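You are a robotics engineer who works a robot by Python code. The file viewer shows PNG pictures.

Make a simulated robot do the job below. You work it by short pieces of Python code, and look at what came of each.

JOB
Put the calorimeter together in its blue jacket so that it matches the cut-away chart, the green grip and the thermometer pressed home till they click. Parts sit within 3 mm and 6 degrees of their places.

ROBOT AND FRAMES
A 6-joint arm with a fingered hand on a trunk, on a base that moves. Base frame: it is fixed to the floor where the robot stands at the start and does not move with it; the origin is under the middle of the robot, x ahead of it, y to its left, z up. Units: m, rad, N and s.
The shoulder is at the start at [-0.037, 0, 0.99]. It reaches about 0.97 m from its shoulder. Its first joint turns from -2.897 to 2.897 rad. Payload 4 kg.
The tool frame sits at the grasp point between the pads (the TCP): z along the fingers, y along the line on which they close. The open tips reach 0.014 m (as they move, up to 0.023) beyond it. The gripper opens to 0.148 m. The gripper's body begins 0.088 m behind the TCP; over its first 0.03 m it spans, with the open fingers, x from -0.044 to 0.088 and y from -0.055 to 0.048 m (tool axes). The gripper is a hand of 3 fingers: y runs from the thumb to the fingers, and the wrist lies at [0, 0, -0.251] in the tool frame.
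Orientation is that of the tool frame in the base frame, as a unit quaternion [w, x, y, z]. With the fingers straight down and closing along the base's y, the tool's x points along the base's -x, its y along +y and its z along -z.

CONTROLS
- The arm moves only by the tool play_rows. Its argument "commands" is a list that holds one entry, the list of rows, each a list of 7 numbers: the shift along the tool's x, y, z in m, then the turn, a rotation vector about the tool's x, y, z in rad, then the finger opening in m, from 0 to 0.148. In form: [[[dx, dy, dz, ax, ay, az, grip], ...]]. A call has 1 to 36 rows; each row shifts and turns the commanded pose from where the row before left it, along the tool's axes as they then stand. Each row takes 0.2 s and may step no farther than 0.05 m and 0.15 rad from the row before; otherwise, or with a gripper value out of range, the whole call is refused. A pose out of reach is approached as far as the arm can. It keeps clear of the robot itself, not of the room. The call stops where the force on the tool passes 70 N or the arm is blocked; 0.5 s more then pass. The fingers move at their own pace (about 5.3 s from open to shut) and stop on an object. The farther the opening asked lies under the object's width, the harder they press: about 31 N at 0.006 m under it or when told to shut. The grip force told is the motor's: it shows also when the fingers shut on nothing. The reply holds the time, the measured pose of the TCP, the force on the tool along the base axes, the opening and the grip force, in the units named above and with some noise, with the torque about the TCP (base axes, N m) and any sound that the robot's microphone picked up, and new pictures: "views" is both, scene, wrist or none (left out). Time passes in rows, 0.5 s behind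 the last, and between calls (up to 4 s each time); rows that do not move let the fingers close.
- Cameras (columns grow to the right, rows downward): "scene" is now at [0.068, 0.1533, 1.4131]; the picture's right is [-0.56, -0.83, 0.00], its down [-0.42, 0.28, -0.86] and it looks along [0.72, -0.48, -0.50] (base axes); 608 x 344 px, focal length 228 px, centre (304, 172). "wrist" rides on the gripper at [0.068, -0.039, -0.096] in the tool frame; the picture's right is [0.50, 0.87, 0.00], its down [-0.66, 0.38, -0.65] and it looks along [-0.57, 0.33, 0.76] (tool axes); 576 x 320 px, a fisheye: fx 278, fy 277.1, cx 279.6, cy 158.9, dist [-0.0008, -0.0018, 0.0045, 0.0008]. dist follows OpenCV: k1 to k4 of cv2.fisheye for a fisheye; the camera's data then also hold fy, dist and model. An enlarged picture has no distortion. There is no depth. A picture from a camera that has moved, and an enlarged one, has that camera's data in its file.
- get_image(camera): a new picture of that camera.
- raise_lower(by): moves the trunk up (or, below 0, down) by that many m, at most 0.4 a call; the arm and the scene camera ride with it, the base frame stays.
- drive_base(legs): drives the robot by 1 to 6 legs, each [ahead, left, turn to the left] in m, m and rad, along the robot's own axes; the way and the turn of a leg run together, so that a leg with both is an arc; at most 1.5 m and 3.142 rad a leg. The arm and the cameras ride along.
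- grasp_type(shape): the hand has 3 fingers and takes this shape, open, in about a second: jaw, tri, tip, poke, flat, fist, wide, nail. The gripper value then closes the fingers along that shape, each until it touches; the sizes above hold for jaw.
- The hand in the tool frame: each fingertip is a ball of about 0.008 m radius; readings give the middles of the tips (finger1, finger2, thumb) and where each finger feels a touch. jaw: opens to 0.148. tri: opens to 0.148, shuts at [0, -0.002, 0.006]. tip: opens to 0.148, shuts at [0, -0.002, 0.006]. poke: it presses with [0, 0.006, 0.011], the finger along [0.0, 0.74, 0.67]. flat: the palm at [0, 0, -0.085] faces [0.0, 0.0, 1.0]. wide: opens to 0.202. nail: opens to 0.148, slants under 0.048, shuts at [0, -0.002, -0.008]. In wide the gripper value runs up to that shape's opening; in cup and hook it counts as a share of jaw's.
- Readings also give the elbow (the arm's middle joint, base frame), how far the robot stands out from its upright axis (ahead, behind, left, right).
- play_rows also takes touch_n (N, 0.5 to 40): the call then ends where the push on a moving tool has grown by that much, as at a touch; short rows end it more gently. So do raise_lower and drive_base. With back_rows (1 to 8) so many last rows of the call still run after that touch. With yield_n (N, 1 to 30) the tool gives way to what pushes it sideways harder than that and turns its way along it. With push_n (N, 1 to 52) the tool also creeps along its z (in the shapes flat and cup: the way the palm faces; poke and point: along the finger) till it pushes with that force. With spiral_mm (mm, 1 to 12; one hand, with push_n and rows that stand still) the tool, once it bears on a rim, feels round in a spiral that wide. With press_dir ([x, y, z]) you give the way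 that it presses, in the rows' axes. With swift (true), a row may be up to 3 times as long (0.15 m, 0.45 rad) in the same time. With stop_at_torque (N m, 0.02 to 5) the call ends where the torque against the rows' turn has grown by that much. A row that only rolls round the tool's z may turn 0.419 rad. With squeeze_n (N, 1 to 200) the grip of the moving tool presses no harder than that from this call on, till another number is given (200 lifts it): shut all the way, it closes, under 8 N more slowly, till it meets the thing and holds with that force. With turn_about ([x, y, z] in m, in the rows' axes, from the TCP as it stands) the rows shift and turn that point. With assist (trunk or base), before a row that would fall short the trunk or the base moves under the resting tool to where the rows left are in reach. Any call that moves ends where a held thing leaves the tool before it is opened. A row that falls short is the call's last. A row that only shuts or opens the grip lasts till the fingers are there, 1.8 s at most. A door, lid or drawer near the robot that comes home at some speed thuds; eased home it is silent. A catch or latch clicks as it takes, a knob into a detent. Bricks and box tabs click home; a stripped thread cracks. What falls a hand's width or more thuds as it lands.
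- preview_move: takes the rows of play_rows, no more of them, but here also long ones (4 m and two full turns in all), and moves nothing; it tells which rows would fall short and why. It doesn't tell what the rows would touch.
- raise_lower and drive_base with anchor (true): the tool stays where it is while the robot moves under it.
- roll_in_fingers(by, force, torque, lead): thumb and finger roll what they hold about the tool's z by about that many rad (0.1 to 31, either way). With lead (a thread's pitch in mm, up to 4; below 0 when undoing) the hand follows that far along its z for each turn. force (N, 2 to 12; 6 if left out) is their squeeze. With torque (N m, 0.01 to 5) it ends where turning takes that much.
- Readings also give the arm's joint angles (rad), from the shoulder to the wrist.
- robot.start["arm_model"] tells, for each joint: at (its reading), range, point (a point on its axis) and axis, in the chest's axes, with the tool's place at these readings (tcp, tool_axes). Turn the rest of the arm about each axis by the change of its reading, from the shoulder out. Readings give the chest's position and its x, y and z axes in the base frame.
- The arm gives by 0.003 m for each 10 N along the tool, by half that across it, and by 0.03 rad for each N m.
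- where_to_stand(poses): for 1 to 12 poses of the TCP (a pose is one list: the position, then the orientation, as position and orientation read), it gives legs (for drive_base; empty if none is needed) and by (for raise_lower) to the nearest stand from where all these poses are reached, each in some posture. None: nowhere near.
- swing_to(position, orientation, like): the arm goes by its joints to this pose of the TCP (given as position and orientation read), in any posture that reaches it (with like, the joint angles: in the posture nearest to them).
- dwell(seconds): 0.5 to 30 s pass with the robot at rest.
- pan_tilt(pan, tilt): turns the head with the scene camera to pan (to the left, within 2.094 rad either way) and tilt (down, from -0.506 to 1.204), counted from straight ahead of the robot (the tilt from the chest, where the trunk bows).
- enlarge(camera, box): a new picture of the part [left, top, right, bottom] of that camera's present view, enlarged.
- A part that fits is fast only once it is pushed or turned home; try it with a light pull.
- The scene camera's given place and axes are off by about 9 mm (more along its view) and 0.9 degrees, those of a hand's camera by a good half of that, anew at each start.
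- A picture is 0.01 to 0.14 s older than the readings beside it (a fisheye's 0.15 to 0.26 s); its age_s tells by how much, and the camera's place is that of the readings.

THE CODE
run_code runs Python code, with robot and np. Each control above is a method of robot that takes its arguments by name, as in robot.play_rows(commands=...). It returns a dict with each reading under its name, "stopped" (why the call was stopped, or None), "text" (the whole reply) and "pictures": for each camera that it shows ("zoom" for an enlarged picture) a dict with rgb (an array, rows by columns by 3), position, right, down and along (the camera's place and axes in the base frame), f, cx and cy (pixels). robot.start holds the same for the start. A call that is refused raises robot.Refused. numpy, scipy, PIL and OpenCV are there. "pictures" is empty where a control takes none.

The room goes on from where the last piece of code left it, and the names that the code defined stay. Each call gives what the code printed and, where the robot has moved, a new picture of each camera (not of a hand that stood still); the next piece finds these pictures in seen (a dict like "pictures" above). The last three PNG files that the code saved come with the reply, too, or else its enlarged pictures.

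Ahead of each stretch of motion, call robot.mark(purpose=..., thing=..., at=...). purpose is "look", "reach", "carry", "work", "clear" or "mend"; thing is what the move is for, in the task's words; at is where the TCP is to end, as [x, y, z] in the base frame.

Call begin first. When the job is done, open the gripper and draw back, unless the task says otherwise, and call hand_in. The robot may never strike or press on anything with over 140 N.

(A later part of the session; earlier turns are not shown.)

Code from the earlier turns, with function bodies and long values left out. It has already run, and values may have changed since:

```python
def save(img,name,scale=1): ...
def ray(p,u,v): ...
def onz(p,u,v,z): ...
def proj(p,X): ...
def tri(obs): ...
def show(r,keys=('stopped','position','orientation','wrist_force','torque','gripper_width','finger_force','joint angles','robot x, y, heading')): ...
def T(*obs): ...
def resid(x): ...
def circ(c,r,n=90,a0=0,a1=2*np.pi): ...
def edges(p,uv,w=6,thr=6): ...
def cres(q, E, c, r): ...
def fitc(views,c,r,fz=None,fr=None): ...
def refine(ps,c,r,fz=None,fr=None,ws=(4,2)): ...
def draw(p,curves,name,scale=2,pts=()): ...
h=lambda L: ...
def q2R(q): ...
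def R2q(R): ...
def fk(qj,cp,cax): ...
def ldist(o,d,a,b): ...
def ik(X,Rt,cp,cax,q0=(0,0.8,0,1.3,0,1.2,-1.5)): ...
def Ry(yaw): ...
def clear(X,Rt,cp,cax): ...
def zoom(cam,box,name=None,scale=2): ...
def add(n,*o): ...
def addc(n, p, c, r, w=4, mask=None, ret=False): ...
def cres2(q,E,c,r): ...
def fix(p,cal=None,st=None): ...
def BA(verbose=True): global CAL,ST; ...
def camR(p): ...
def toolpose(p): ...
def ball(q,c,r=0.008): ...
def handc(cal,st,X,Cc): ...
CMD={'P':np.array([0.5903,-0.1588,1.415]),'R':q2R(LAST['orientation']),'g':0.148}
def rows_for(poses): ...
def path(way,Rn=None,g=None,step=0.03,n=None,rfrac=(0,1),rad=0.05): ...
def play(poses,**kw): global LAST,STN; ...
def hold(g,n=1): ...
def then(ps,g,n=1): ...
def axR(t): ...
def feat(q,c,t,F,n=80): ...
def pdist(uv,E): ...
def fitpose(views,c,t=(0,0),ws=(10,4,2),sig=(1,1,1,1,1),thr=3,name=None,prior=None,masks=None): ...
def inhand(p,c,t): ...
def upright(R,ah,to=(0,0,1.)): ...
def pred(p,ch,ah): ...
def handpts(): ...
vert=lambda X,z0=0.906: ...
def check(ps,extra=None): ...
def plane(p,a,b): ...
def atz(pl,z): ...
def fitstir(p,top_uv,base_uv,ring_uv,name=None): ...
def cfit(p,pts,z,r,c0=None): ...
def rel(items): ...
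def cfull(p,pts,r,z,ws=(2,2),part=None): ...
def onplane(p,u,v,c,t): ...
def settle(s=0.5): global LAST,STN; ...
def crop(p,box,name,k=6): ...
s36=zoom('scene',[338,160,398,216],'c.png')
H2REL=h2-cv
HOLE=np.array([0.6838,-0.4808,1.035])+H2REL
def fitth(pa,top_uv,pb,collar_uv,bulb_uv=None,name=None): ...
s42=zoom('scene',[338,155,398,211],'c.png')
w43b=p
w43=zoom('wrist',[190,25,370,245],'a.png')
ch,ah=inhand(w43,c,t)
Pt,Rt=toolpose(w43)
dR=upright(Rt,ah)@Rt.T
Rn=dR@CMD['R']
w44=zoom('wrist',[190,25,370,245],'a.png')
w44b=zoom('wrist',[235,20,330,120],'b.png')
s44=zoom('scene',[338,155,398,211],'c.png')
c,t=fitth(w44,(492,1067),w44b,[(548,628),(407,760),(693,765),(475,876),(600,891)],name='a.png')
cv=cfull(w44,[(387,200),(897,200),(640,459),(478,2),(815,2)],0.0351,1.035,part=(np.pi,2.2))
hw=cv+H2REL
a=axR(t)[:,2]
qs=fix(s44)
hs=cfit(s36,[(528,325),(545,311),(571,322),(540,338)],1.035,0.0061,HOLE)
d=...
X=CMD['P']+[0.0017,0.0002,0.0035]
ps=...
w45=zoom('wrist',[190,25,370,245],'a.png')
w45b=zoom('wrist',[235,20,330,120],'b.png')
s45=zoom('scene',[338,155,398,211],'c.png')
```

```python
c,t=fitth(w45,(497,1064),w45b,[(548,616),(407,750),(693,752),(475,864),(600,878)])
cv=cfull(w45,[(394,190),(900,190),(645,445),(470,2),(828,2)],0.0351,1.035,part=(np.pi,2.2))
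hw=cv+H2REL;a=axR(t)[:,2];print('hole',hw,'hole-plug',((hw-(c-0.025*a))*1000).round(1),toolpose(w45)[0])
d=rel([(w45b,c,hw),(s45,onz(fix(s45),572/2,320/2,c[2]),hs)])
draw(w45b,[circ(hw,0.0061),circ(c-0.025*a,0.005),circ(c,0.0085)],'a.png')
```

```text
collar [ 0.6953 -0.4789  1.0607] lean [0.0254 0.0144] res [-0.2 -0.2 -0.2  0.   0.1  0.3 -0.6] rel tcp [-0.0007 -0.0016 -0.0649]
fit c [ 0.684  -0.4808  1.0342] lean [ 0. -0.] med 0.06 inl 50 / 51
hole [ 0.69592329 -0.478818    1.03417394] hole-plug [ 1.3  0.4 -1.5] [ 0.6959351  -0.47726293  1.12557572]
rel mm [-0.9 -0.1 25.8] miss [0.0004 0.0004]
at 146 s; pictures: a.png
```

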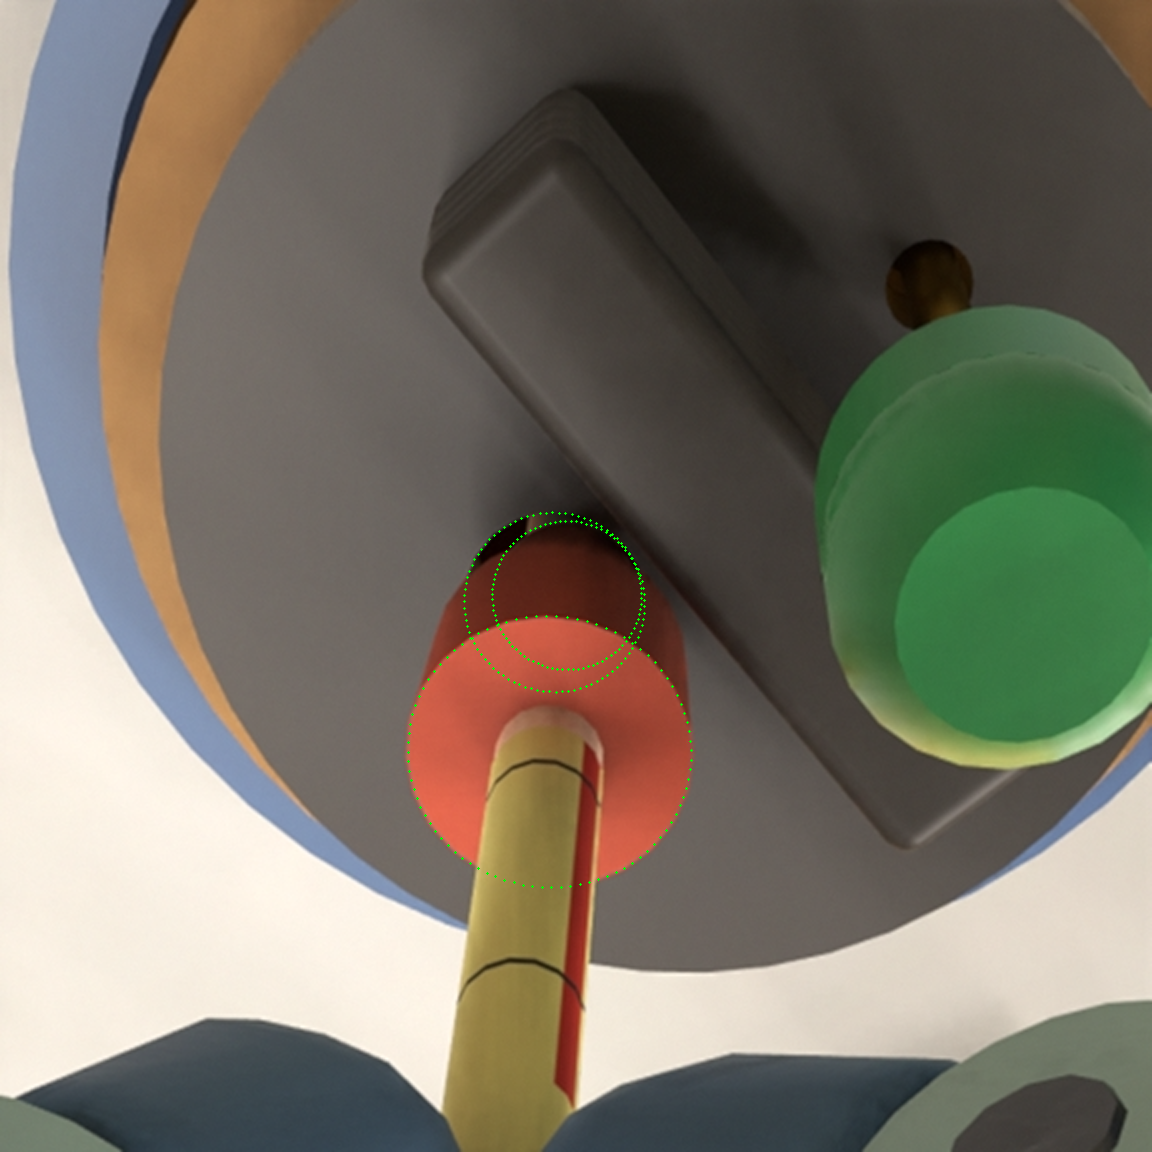

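```python
P_=CMD['P'].copy();X=P_+[0.0015,0.0002,0]
robot.mark(purpose='work',thing='thermometer',at=[float(X[0]),float(X[1]),1.112])
ps=[(P_+[0.0007,0.0001,0],CMD['R'],CMD['g'])]+[(np.array([X[0],X[1],z]),CMD['R'],CMD['g']) for z in (1.1258,1.125,1.1238,1.1225,1.121,1.1195,1.1195)]
r=play(ps,touch_n=3)
w46=zoom('wrist',[190,25,370,245],'a.png');w46b=zoom('wrist',[235,20,330,120],'b.png');s46=zoom('scene',[338,155,398,211],'c.png')
```

```text
t: 147.9 | position: [0.6971, -0.4761, 1.1181] | orientation: [-0.001, -0.249, 0.968, -0.021] | wrist_force: [0.1, -0.4, -0.6] | torque: [0.02, 0.03, 0.0] | gripper_width: 0.0097 | finger_force: 4.6 | fingertips: [[0.0075, 0.0032, 0.0045], [-0.0074, 0.0056, 0.0039], [-0.0007, -0.0097, 0.005]] | touch: [[0.0022, 0.0006, 0.0043], [-0.0027, 0.0009, 0.0047], [0.0002, -0.0043, 0.0038]] | joint angles: [0.414, 0.251, 0.0, 1.752, -0.003, 1.04, -2.482] | joints allow a turn about the tool's z of: [5.411, -0.524] | robot x, y, heading: [0.2623, -0.281, 0.005] | chest position: [0.2277, -0.281, 1.165] | chest axes: [[0.9966, -0.0008, -0.0827], [0.0008, 1.0, 0.0], [0.0827, -0.0001, 0.9966]]
  off cmd mm [-0.3 -0.3 -1.4] rad [-0.0009  0.0005  0.0036]
at 148 s; pictures: scene, wrist, a.png, b.png, c.png
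```

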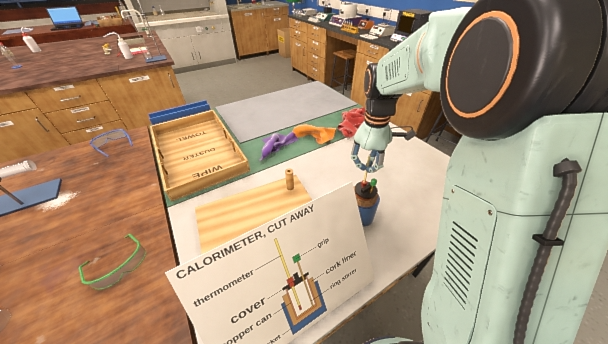

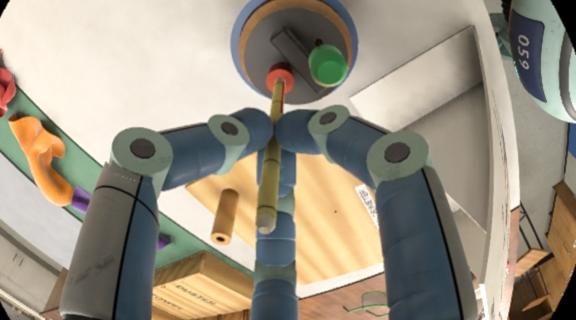

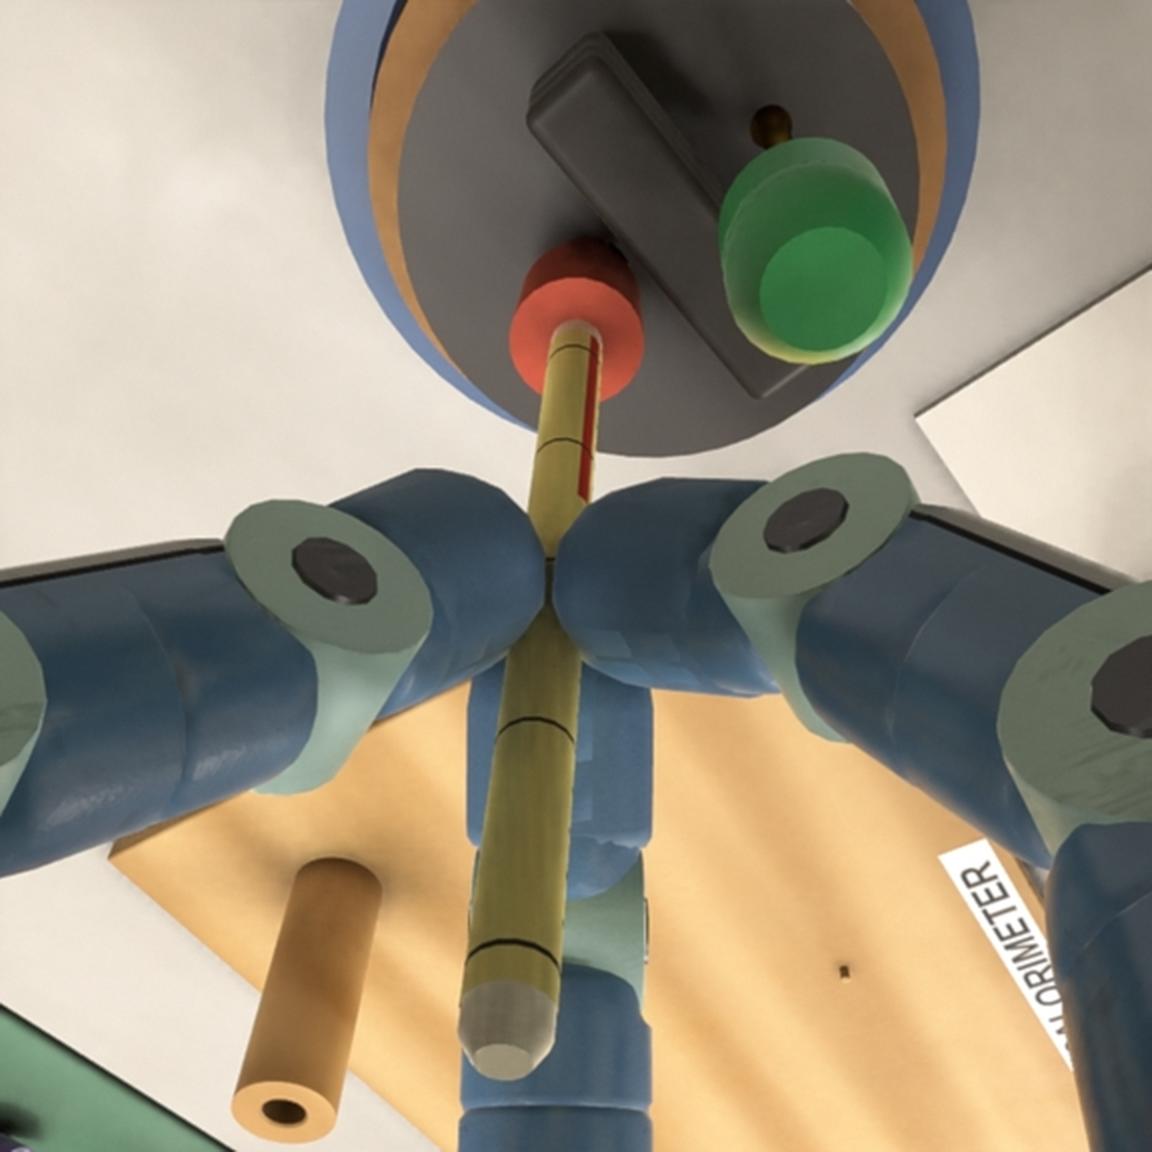

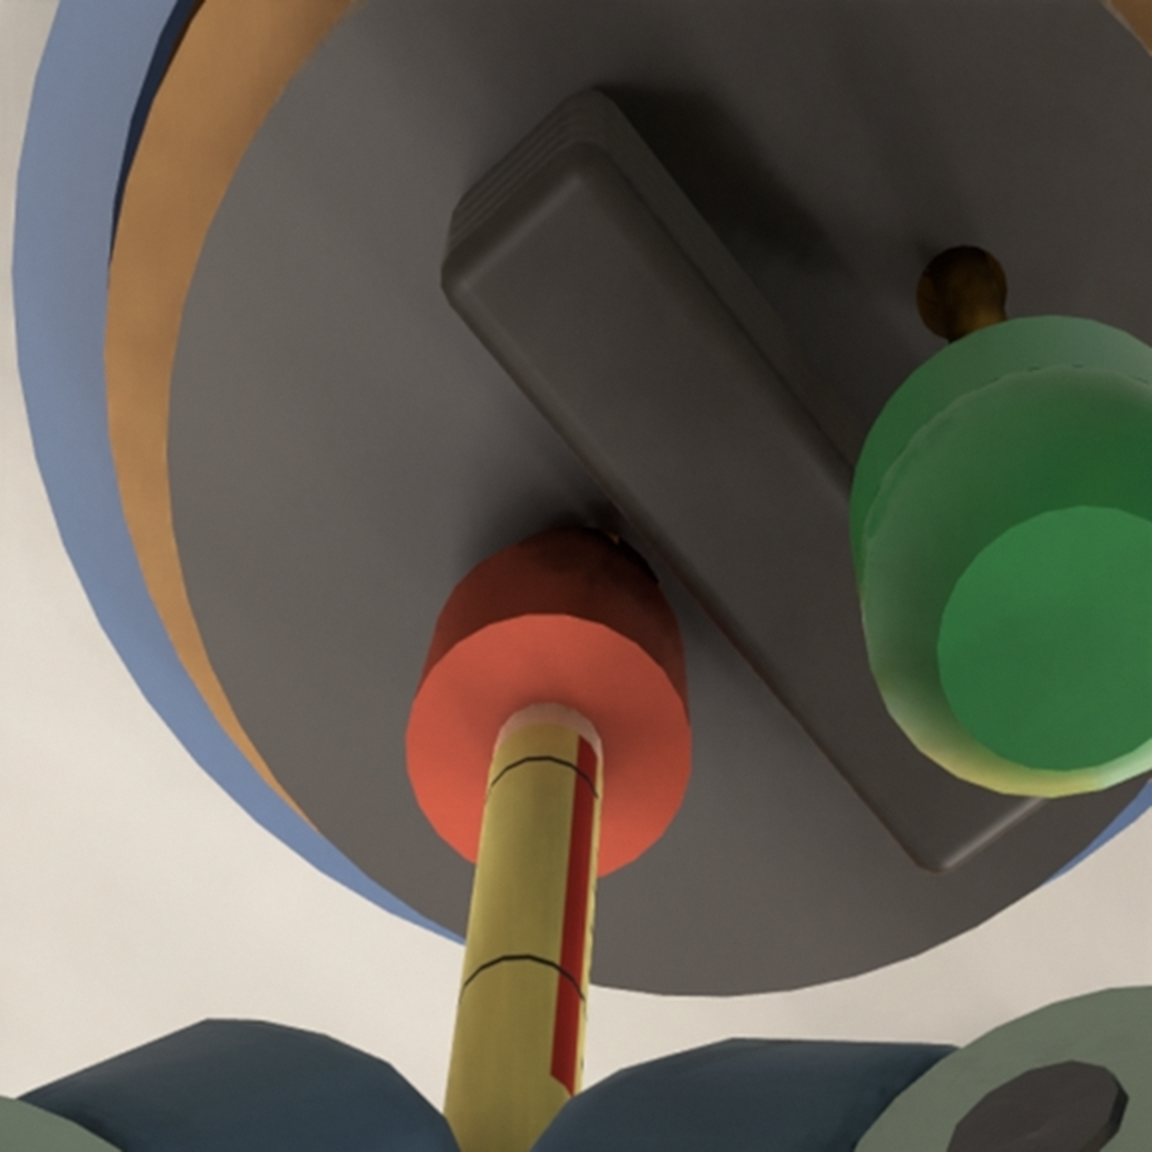

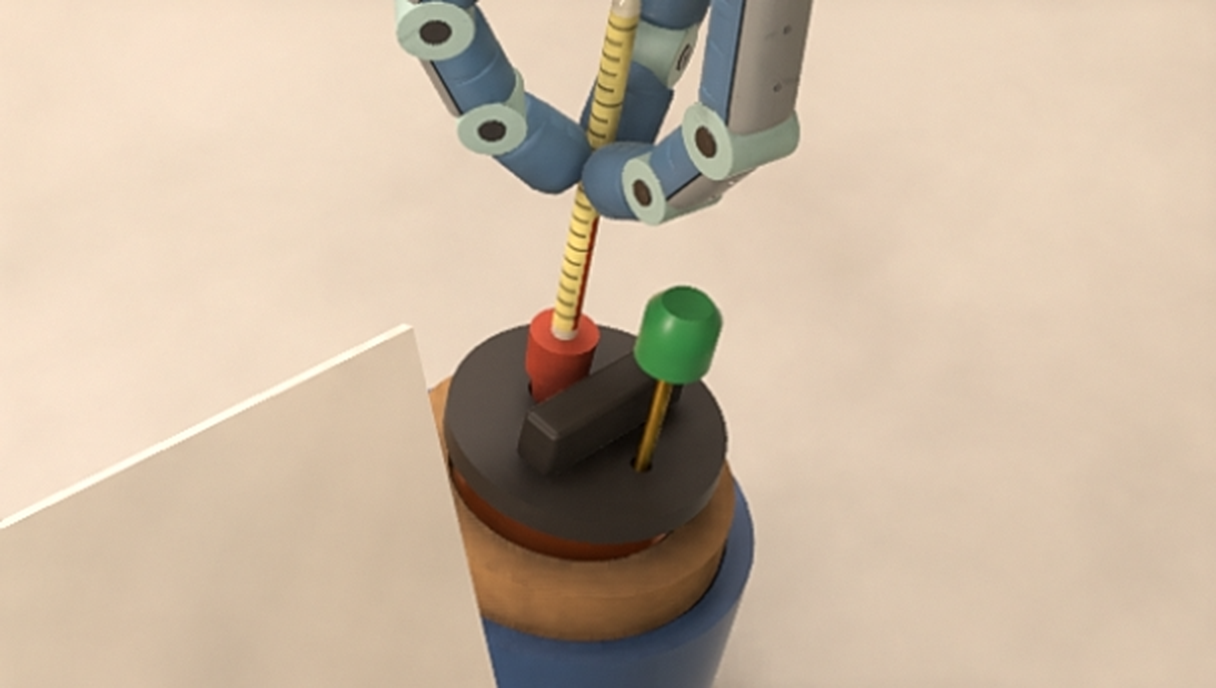

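```python
c,t=fitth(w46,(503,1062),w46b,[(548,613),(406,745),(692,748),(475,861),(600,876)])
cv=cfull(w46,[(398,200),(919,200),(660,457),(480,2),(850,2)],0.0351,1.035,part=(np.pi,2.2))
hw=cv+H2REL;a=axR(t)[:,2];g=c+0.06*a;print('collar-hole',((c-hw)*1000).round(1),'held point - hole',((g-hw)*1000).round(1))
P_=CMD['P'].copy();d=(hw-g)*0.8;zs=P_[2]-((c-hw)[2]-0.013);print(zs)
robot.mark(purpose='work',thing='thermometer',at=[float(P_[0]+d[0]),float(P_[1]+d[1]),float(zs)])
Z=np.linspace(P_[2],zs-0.003,9)[1:]
ps=[(np.array([*(P_[:2]+d[:2]*min(1,(i+1)/3)),z]),CMD['R'],CMD['g']) for i,z in enumerate(Z)]
r=play(then(ps,CMD['g'],1),touch_n=9)
w47=zoom('wrist',[190,25,370,245],'a.png');w47b=zoom('wrist',[235,20,330,120],'b.png');s47=zoom('scene',[338,155,398,211],'c.png')
```

```text
collar [ 0.697  -0.4787  1.055 ] lean [0.0223 0.0189] res [-0.3 -0.2 -0.1  0.   0.1  0.5 -0.3] rel tcp [-0.0006 -0.0018 -0.0651]
fit c [ 0.6839 -0.4807  1.0346] lean [0. 0.] med 0.03 inl 50 / 53
collar-hole [ 1.1  0.1 20.4] held point - hole [ 2.5  1.2 80.4]
1.1120792956820946
t: 149.9 | position: [0.6968, -0.477, 1.1098] | orientation: [-0.001, -0.248, 0.969, -0.022] | wrist_force: [0.3, 0.3, 4.2] | torque: [0.03, 0.0, 0.0] | gripper_width: 0.0085 | finger_force: 5.1 | fingertips: [[0.0069, 0.0046, 0.0049], [-0.0075, 0.0038, 0.0047], [-0.0007, -0.0097, 0.005]] | touch: [[0.0007, 0.0009, 0.0043], [-0.0022, 0.0004, 0.0047], [-0.0002, -0.0041, 0.0037]] | joint angles: [0.415, 0.257, 0.0, 1.772, -0.003, 1.014, -2.484] | joints allow a turn about the tool's z of: [5.411, -0.524] | robot x, y, heading: [0.2623, -0.281, 0.005] | chest position: [0.2275, -0.2809, 1.165] | chest axes: [[0.9966, -0.0008, -0.0824], [0.0008, 1.0, -0.0001], [0.0824, 0.0, 0.9966]] | heard: snap
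  off cmd mm [ 1.3 -0.3  0.7] rad [-0.0027 -0.      0.0012]
at 150 s; pictures: scene, wrist, a.png, b.png, c.png
```

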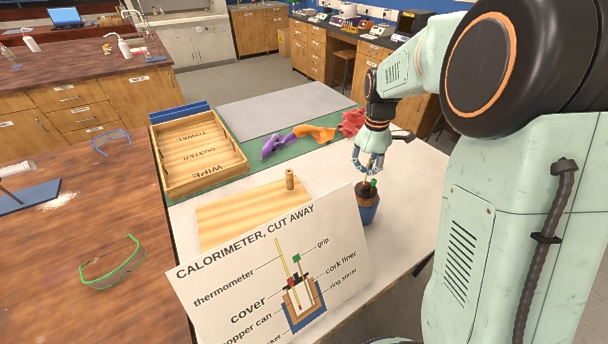

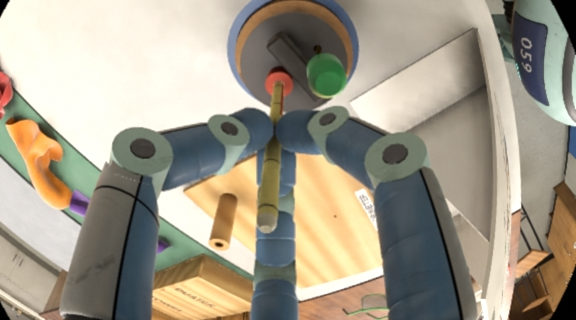

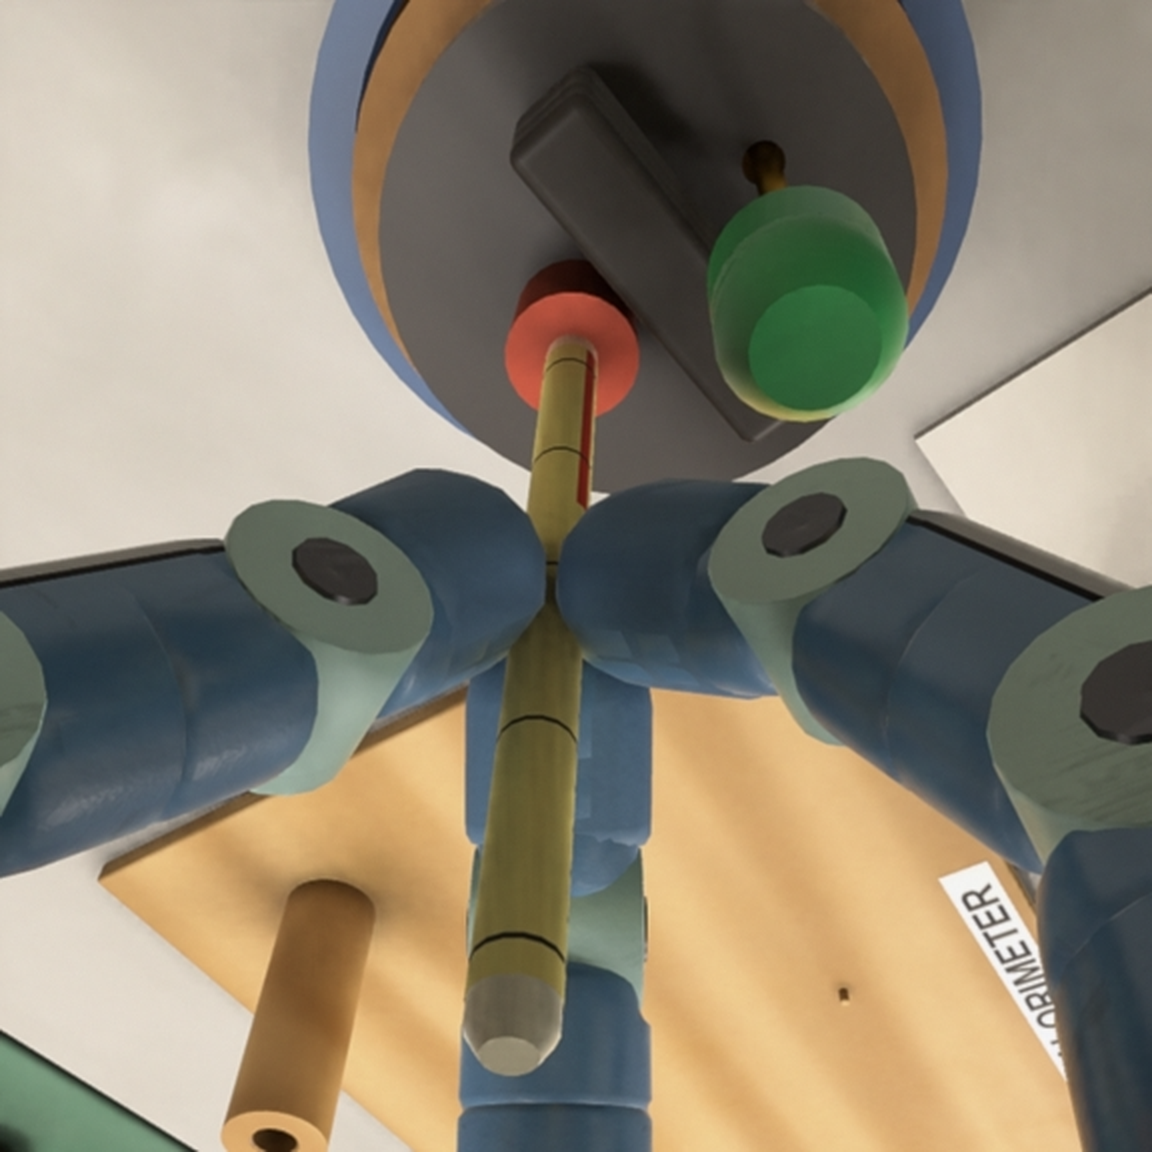

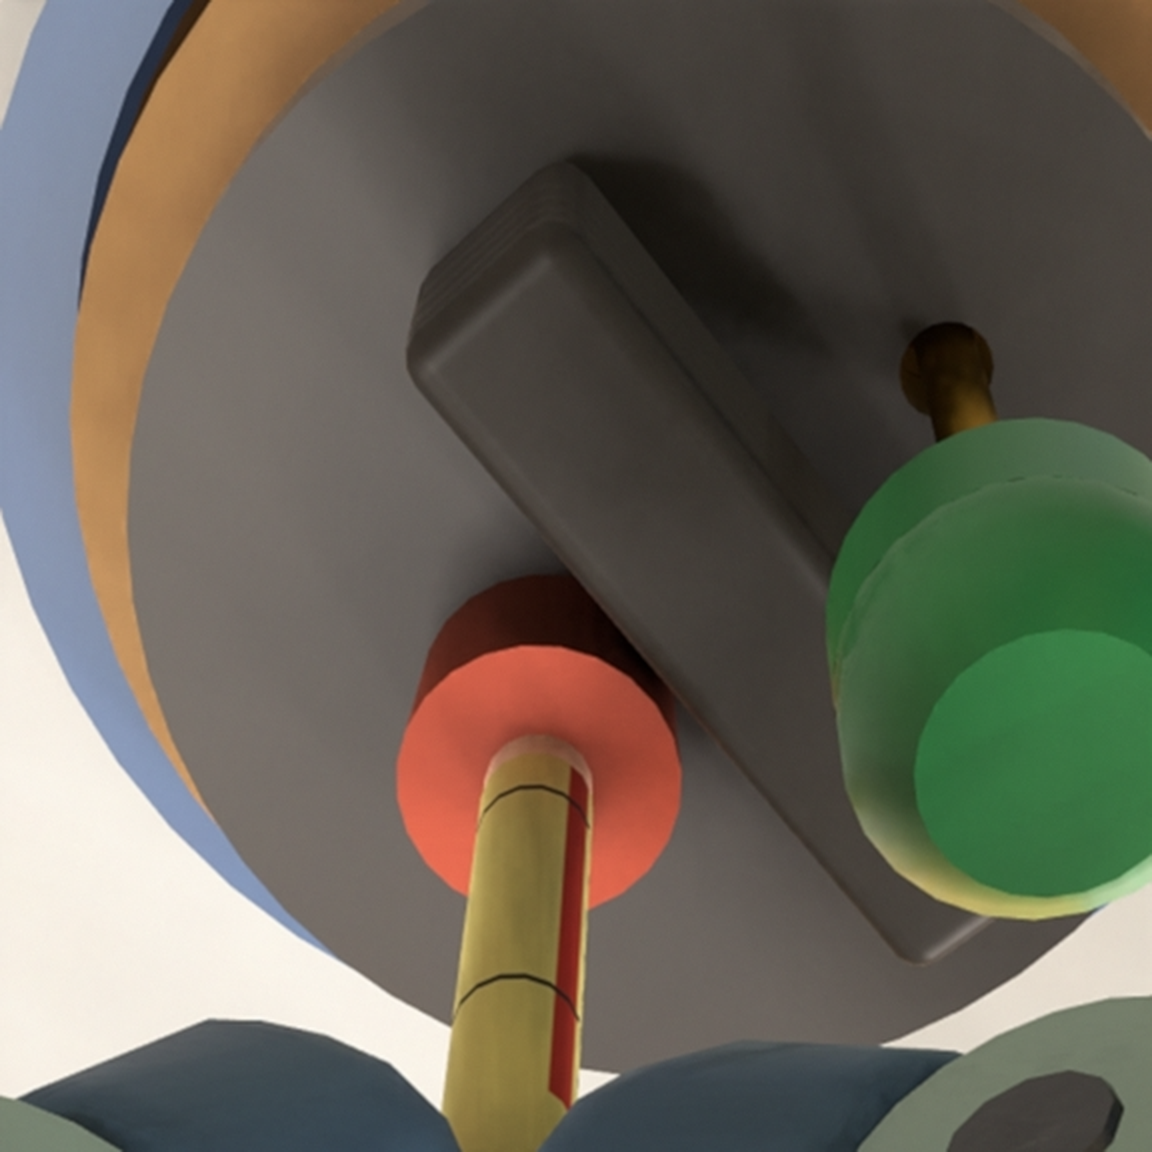

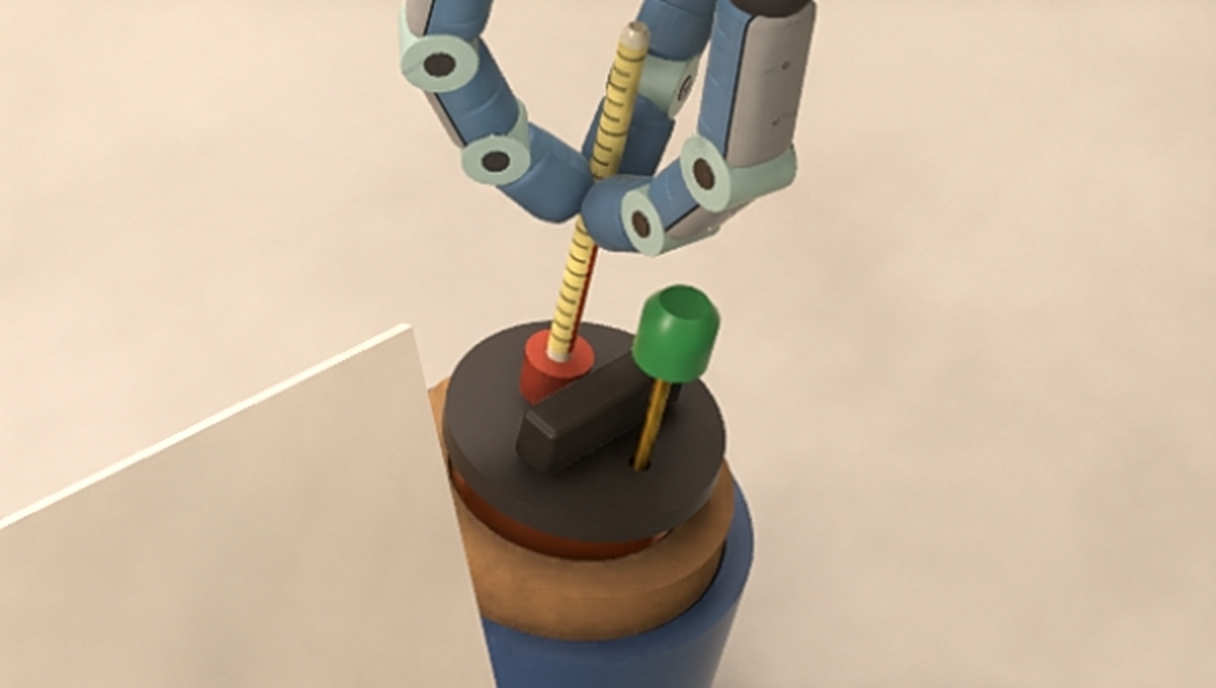

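```python
c,t=fitth(w47,(510,1056),w47b,[(540,645),(397,775),(682,778),(467,895),(592,908)])
cv=cfull(w47,[(379,225),(917,225),(490,450),(800,450),(500,2)],0.0351,1.035,part=(np.pi,2.2))
print('collar-hole',((c-cv-H2REL)*1000).round(1))
P_=CMD['P'].copy()
robot.mark(purpose='work',thing='thermometer',at=[float(P_[0]),float(P_[1]),1.115])
r=play([(P_+[0,0,dz],CMD['R'],CMD['g']) for dz in (0.002,0.004,0.006,0.006,0.006)],touch_n=9)
w48=zoom('wrist',[190,25,370,245],'a.png');w48b=zoom('wrist',[235,20,330,120]);s48=zoom('scene',[338,155,398,211])
save(np.hstack([s47['rgb'][100:344,200:400],s48['rgb'][100:344,200:400]]),'b.png',3)
```

```text
collar [ 0.697  -0.4784  1.0472] lean [-0.0023 -0.0007] res [-0.3 -0.2 -0.2 -0.   0.1  0.6 -0.3] rel tcp [ 0.0008 -0.0007 -0.0646]
fit c [ 0.6849 -0.4807  1.0346] lean [0. 0.] med 0.12 inl 46 / 49
collar-hole [ 0.2  0.3 12.7]
t: 151.1 | position: [0.6961, -0.4764, 1.1144] | orientation: [-0.002, -0.247, 0.969, -0.021] | wrist_force: [-0.4, 0.0, -1.0] | mean force: [-0.39, 0.57, -0.6] | torque: [0.02, 0.01, -0.01] | gripper_width: 0.0084 | finger_force: 5.5 | fingertips: [[0.008, 0.0047, 0.0052], [-0.0076, 0.005, 0.0042], [-0.0007, -0.0097, 0.005]] | touch: [[0.0019, 0.0011, 0.0052], [-0.0022, 0.0012, 0.0047], [-0.0001, -0.0034, 0.0039]] | joint angles: [0.417, 0.251, 0.0, 1.766, -0.003, 1.026, -2.485] | joints allow a turn about the tool's z of: [5.411, -0.524] | robot x, y, heading: [0.2623, -0.281, 0.005] | chest position: [0.2277, -0.281, 1.165] | chest axes: [[0.9966, -0.0008, -0.0827], [0.0008, 1.0, 0.0], [0.0827, -0.0001, 0.9966]]
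  off cmd mm [ 0.6  0.3 -0.7] rad [-0.0013  0.0023 -0.0008]
at 151 s; pictures: scene, wrist, a.png, b.png
```

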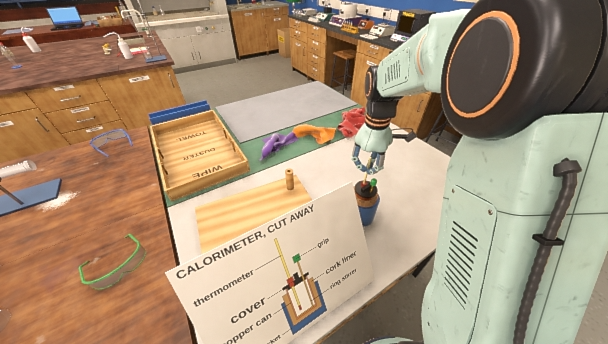

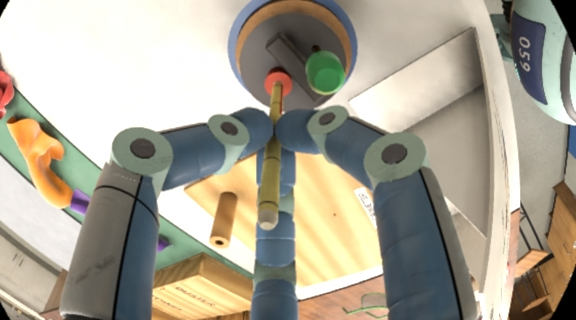

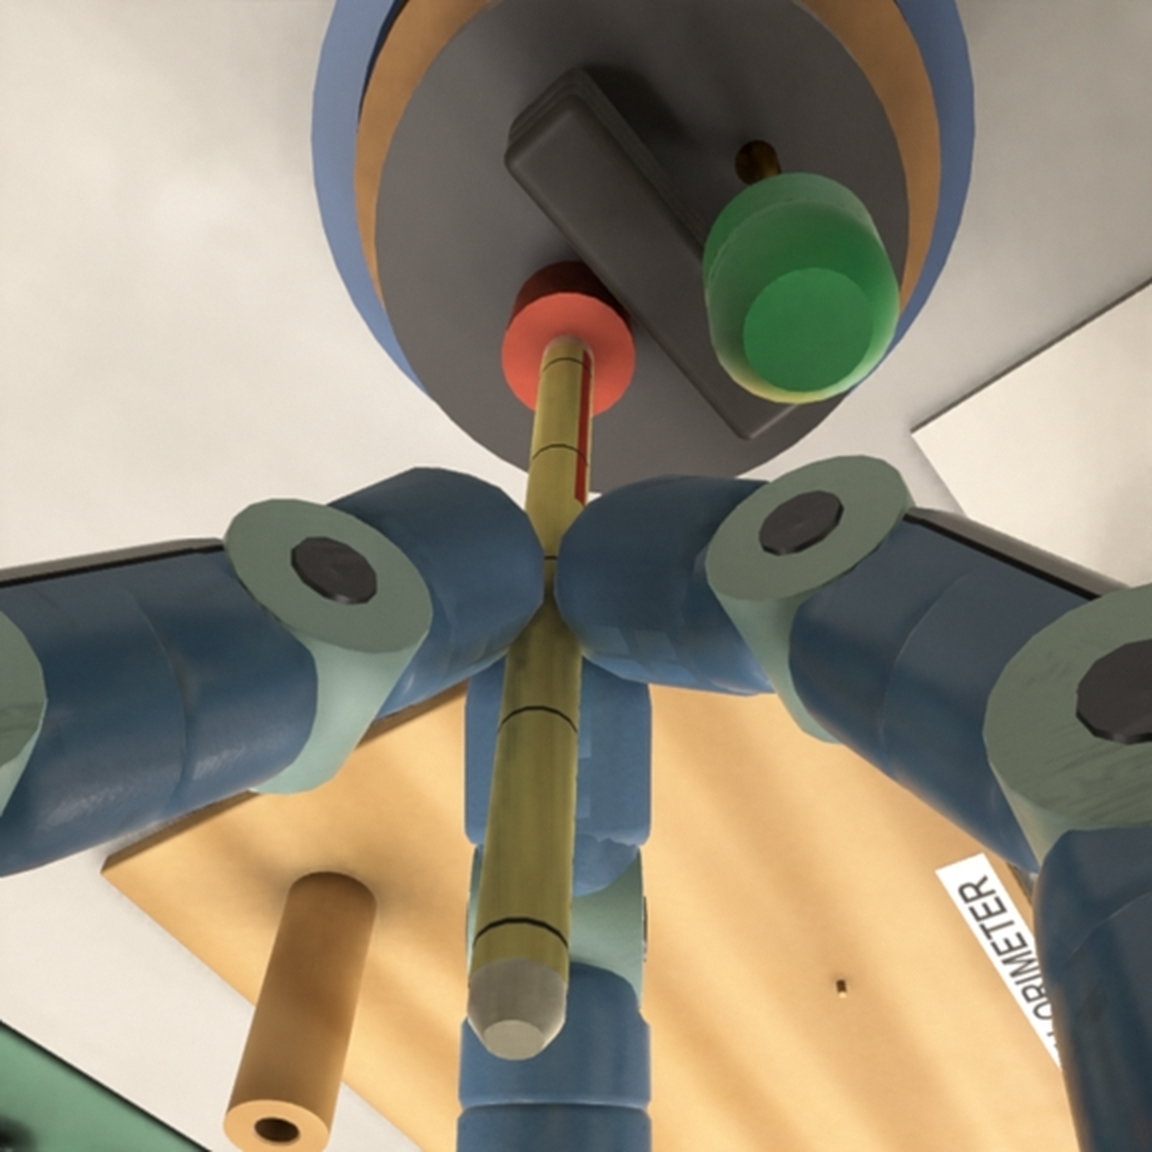

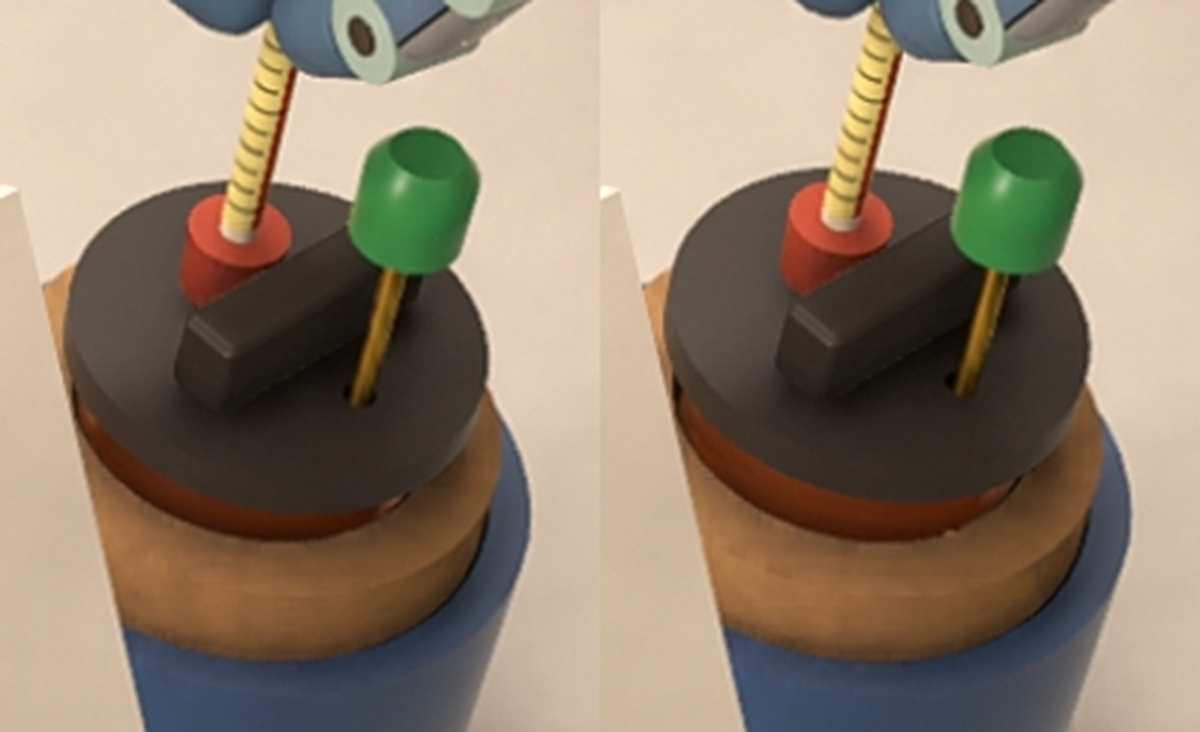

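```python
robot.mark(purpose='work',thing='thermometer',at=list(map(float,P_+[0,0,0.0005])))
ps=[(P_+[0,0,dz],CMD['R'],0.005) for dz in (0.004,0.002,0.0005)]
ps=then(ps,0.005,3)
r=play(ps)
zoom('scene',[338,155,398,211],'c.png')
```

```text
t: 152.4 | position: [0.6955, -0.4771, 1.1111] | orientation: [-0.002, -0.248, 0.969, -0.022] | wrist_force: [-0.1, -0.2, 3.3] | mean force: [0.03, 0.46, 3.72] | torque: [0.02, 0.02, 0.03] | gripper_width: 0.0084 | finger_force: 5.2 | fingertips: [[0.0074, 0.0045, 0.0052], [-0.0076, 0.005, 0.0042], [-0.0007, -0.0097, 0.005]] | touch: [[0.002, 0.0007, 0.0049], [-0.0034, 0.0011, 0.0048], [0.0001, -0.0034, 0.0035]] | joint angles: [0.415, 0.257, 0.0, 1.77, -0.003, 1.016, -2.485] | joints allow a turn about the tool's z of: [5.411, -0.524] | robot x, y, heading: [0.2623, -0.281, 0.005] | chest position: [0.2275, -0.2808, 1.165] | chest axes: [[0.9966, -0.0008, -0.0825], [0.0008, 1.0, -0.0001], [0.0825, 0.0, 0.9966]]
  off cmd mm [ 0.  -0.4  1.5] rad [-0.0032  0.0019  0.0011]
at 152 s; pictures: scene, wrist, c.png
```

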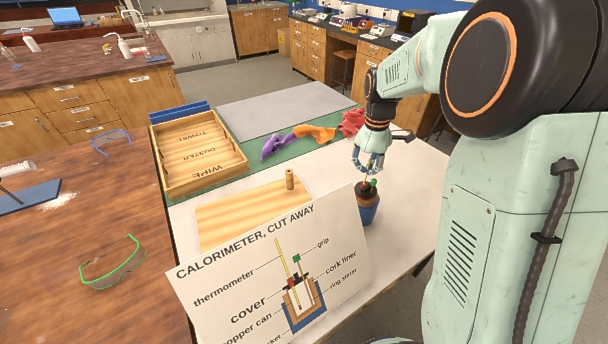

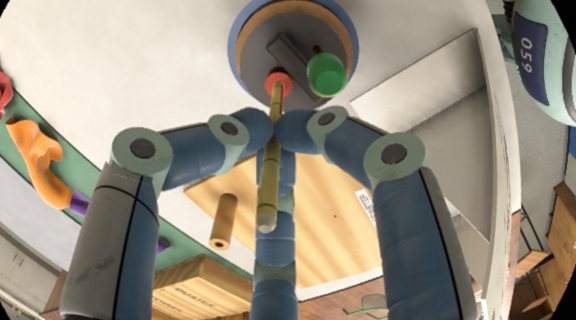

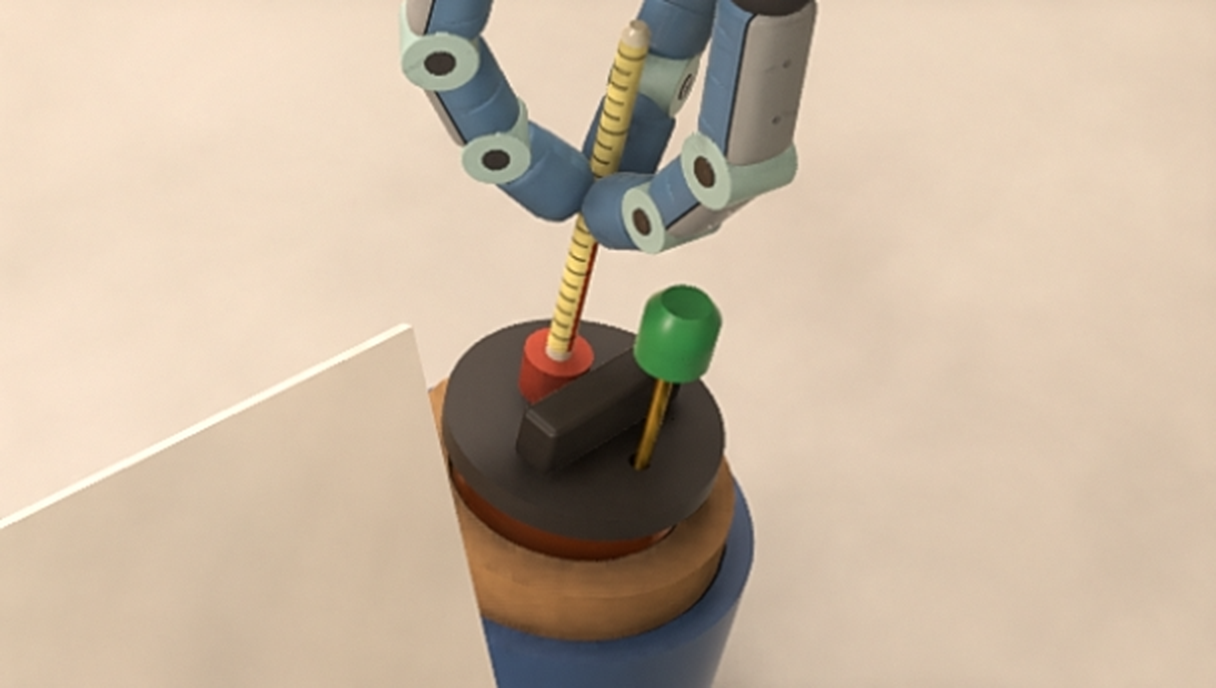

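```python
P0=CMD['P'].copy()
end=P0+[0.0,-0.05,0.18]
robot.mark(purpose='clear',thing='thermometer',at=list(map(float,end)))
ps=hold(0.03,1)
ps+=path([P0+[0,0,0.11],end],g=0.03,step=0.022,rad=0.03)
check(ps)
print(robot.preview_move(commands=[rows_for(ps)])['text'])
```

```text
clear {'chart': 0.083, 'rod': 0.018} rows 10 max step 0.027 0.0
every row is in reach
fingertips at the last pose, as now bent (base frame): [[0.688, -0.526, 1.284], [0.701, -0.519, 1.285], [0.7, -0.535, 1.284]]
at 152 s; pictures: scene, wrist
```

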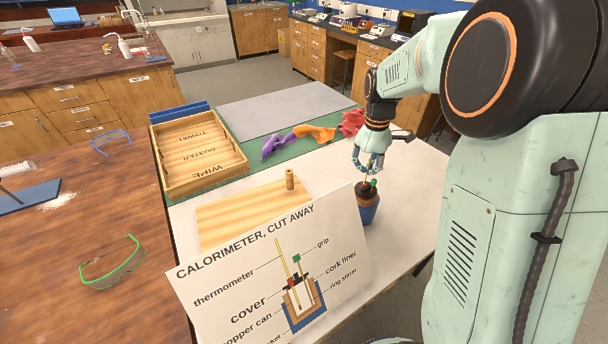

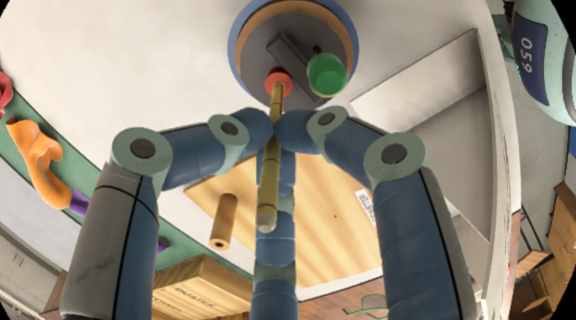

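```python
r=play(then(ps,0.03,1))
zoom('scene',[338,155,398,231],'c.png')
zoom('scene',[165,180,385,344],'chart.png')
zoom('wrist',[200,60,380,200],'w.png')
```

```text
t: 155.5 | position: [0.6944, -0.5269, 1.2895] | orientation: [0.001, -0.247, 0.969, -0.022] | wrist_force: [-0.9, 0.5, -0.3] | torque: [0.0, 0.03, 0.0] | gripper_width: 0.0308 | finger_force: 0.0 | fingertips: [[0.0207, 0.0112, 0.0055], [-0.019, 0.0126, 0.0056], [0.0001, -0.0236, 0.0054]] | joint angles: [0.527, 0.236, 0.0, 1.281, 0.01, 1.525, -2.597] | joints allow a turn about the tool's z of: [5.585, -0.349] | robot x, y, heading: [0.2623, -0.281, 0.005] | chest position: [0.2277, -0.2809, 1.165] | chest axes: [[0.9966, -0.0008, -0.0827], [0.0008, 1.0, 0.0], [0.0827, -0.0001, 0.9966]]
  off cmd mm [-1.1 -0.2 -0.1] rad [-0.0018 -0.004  -0.0007]
at 156 s; pictures: scene, wrist, c.png, chart.png, w.png
```

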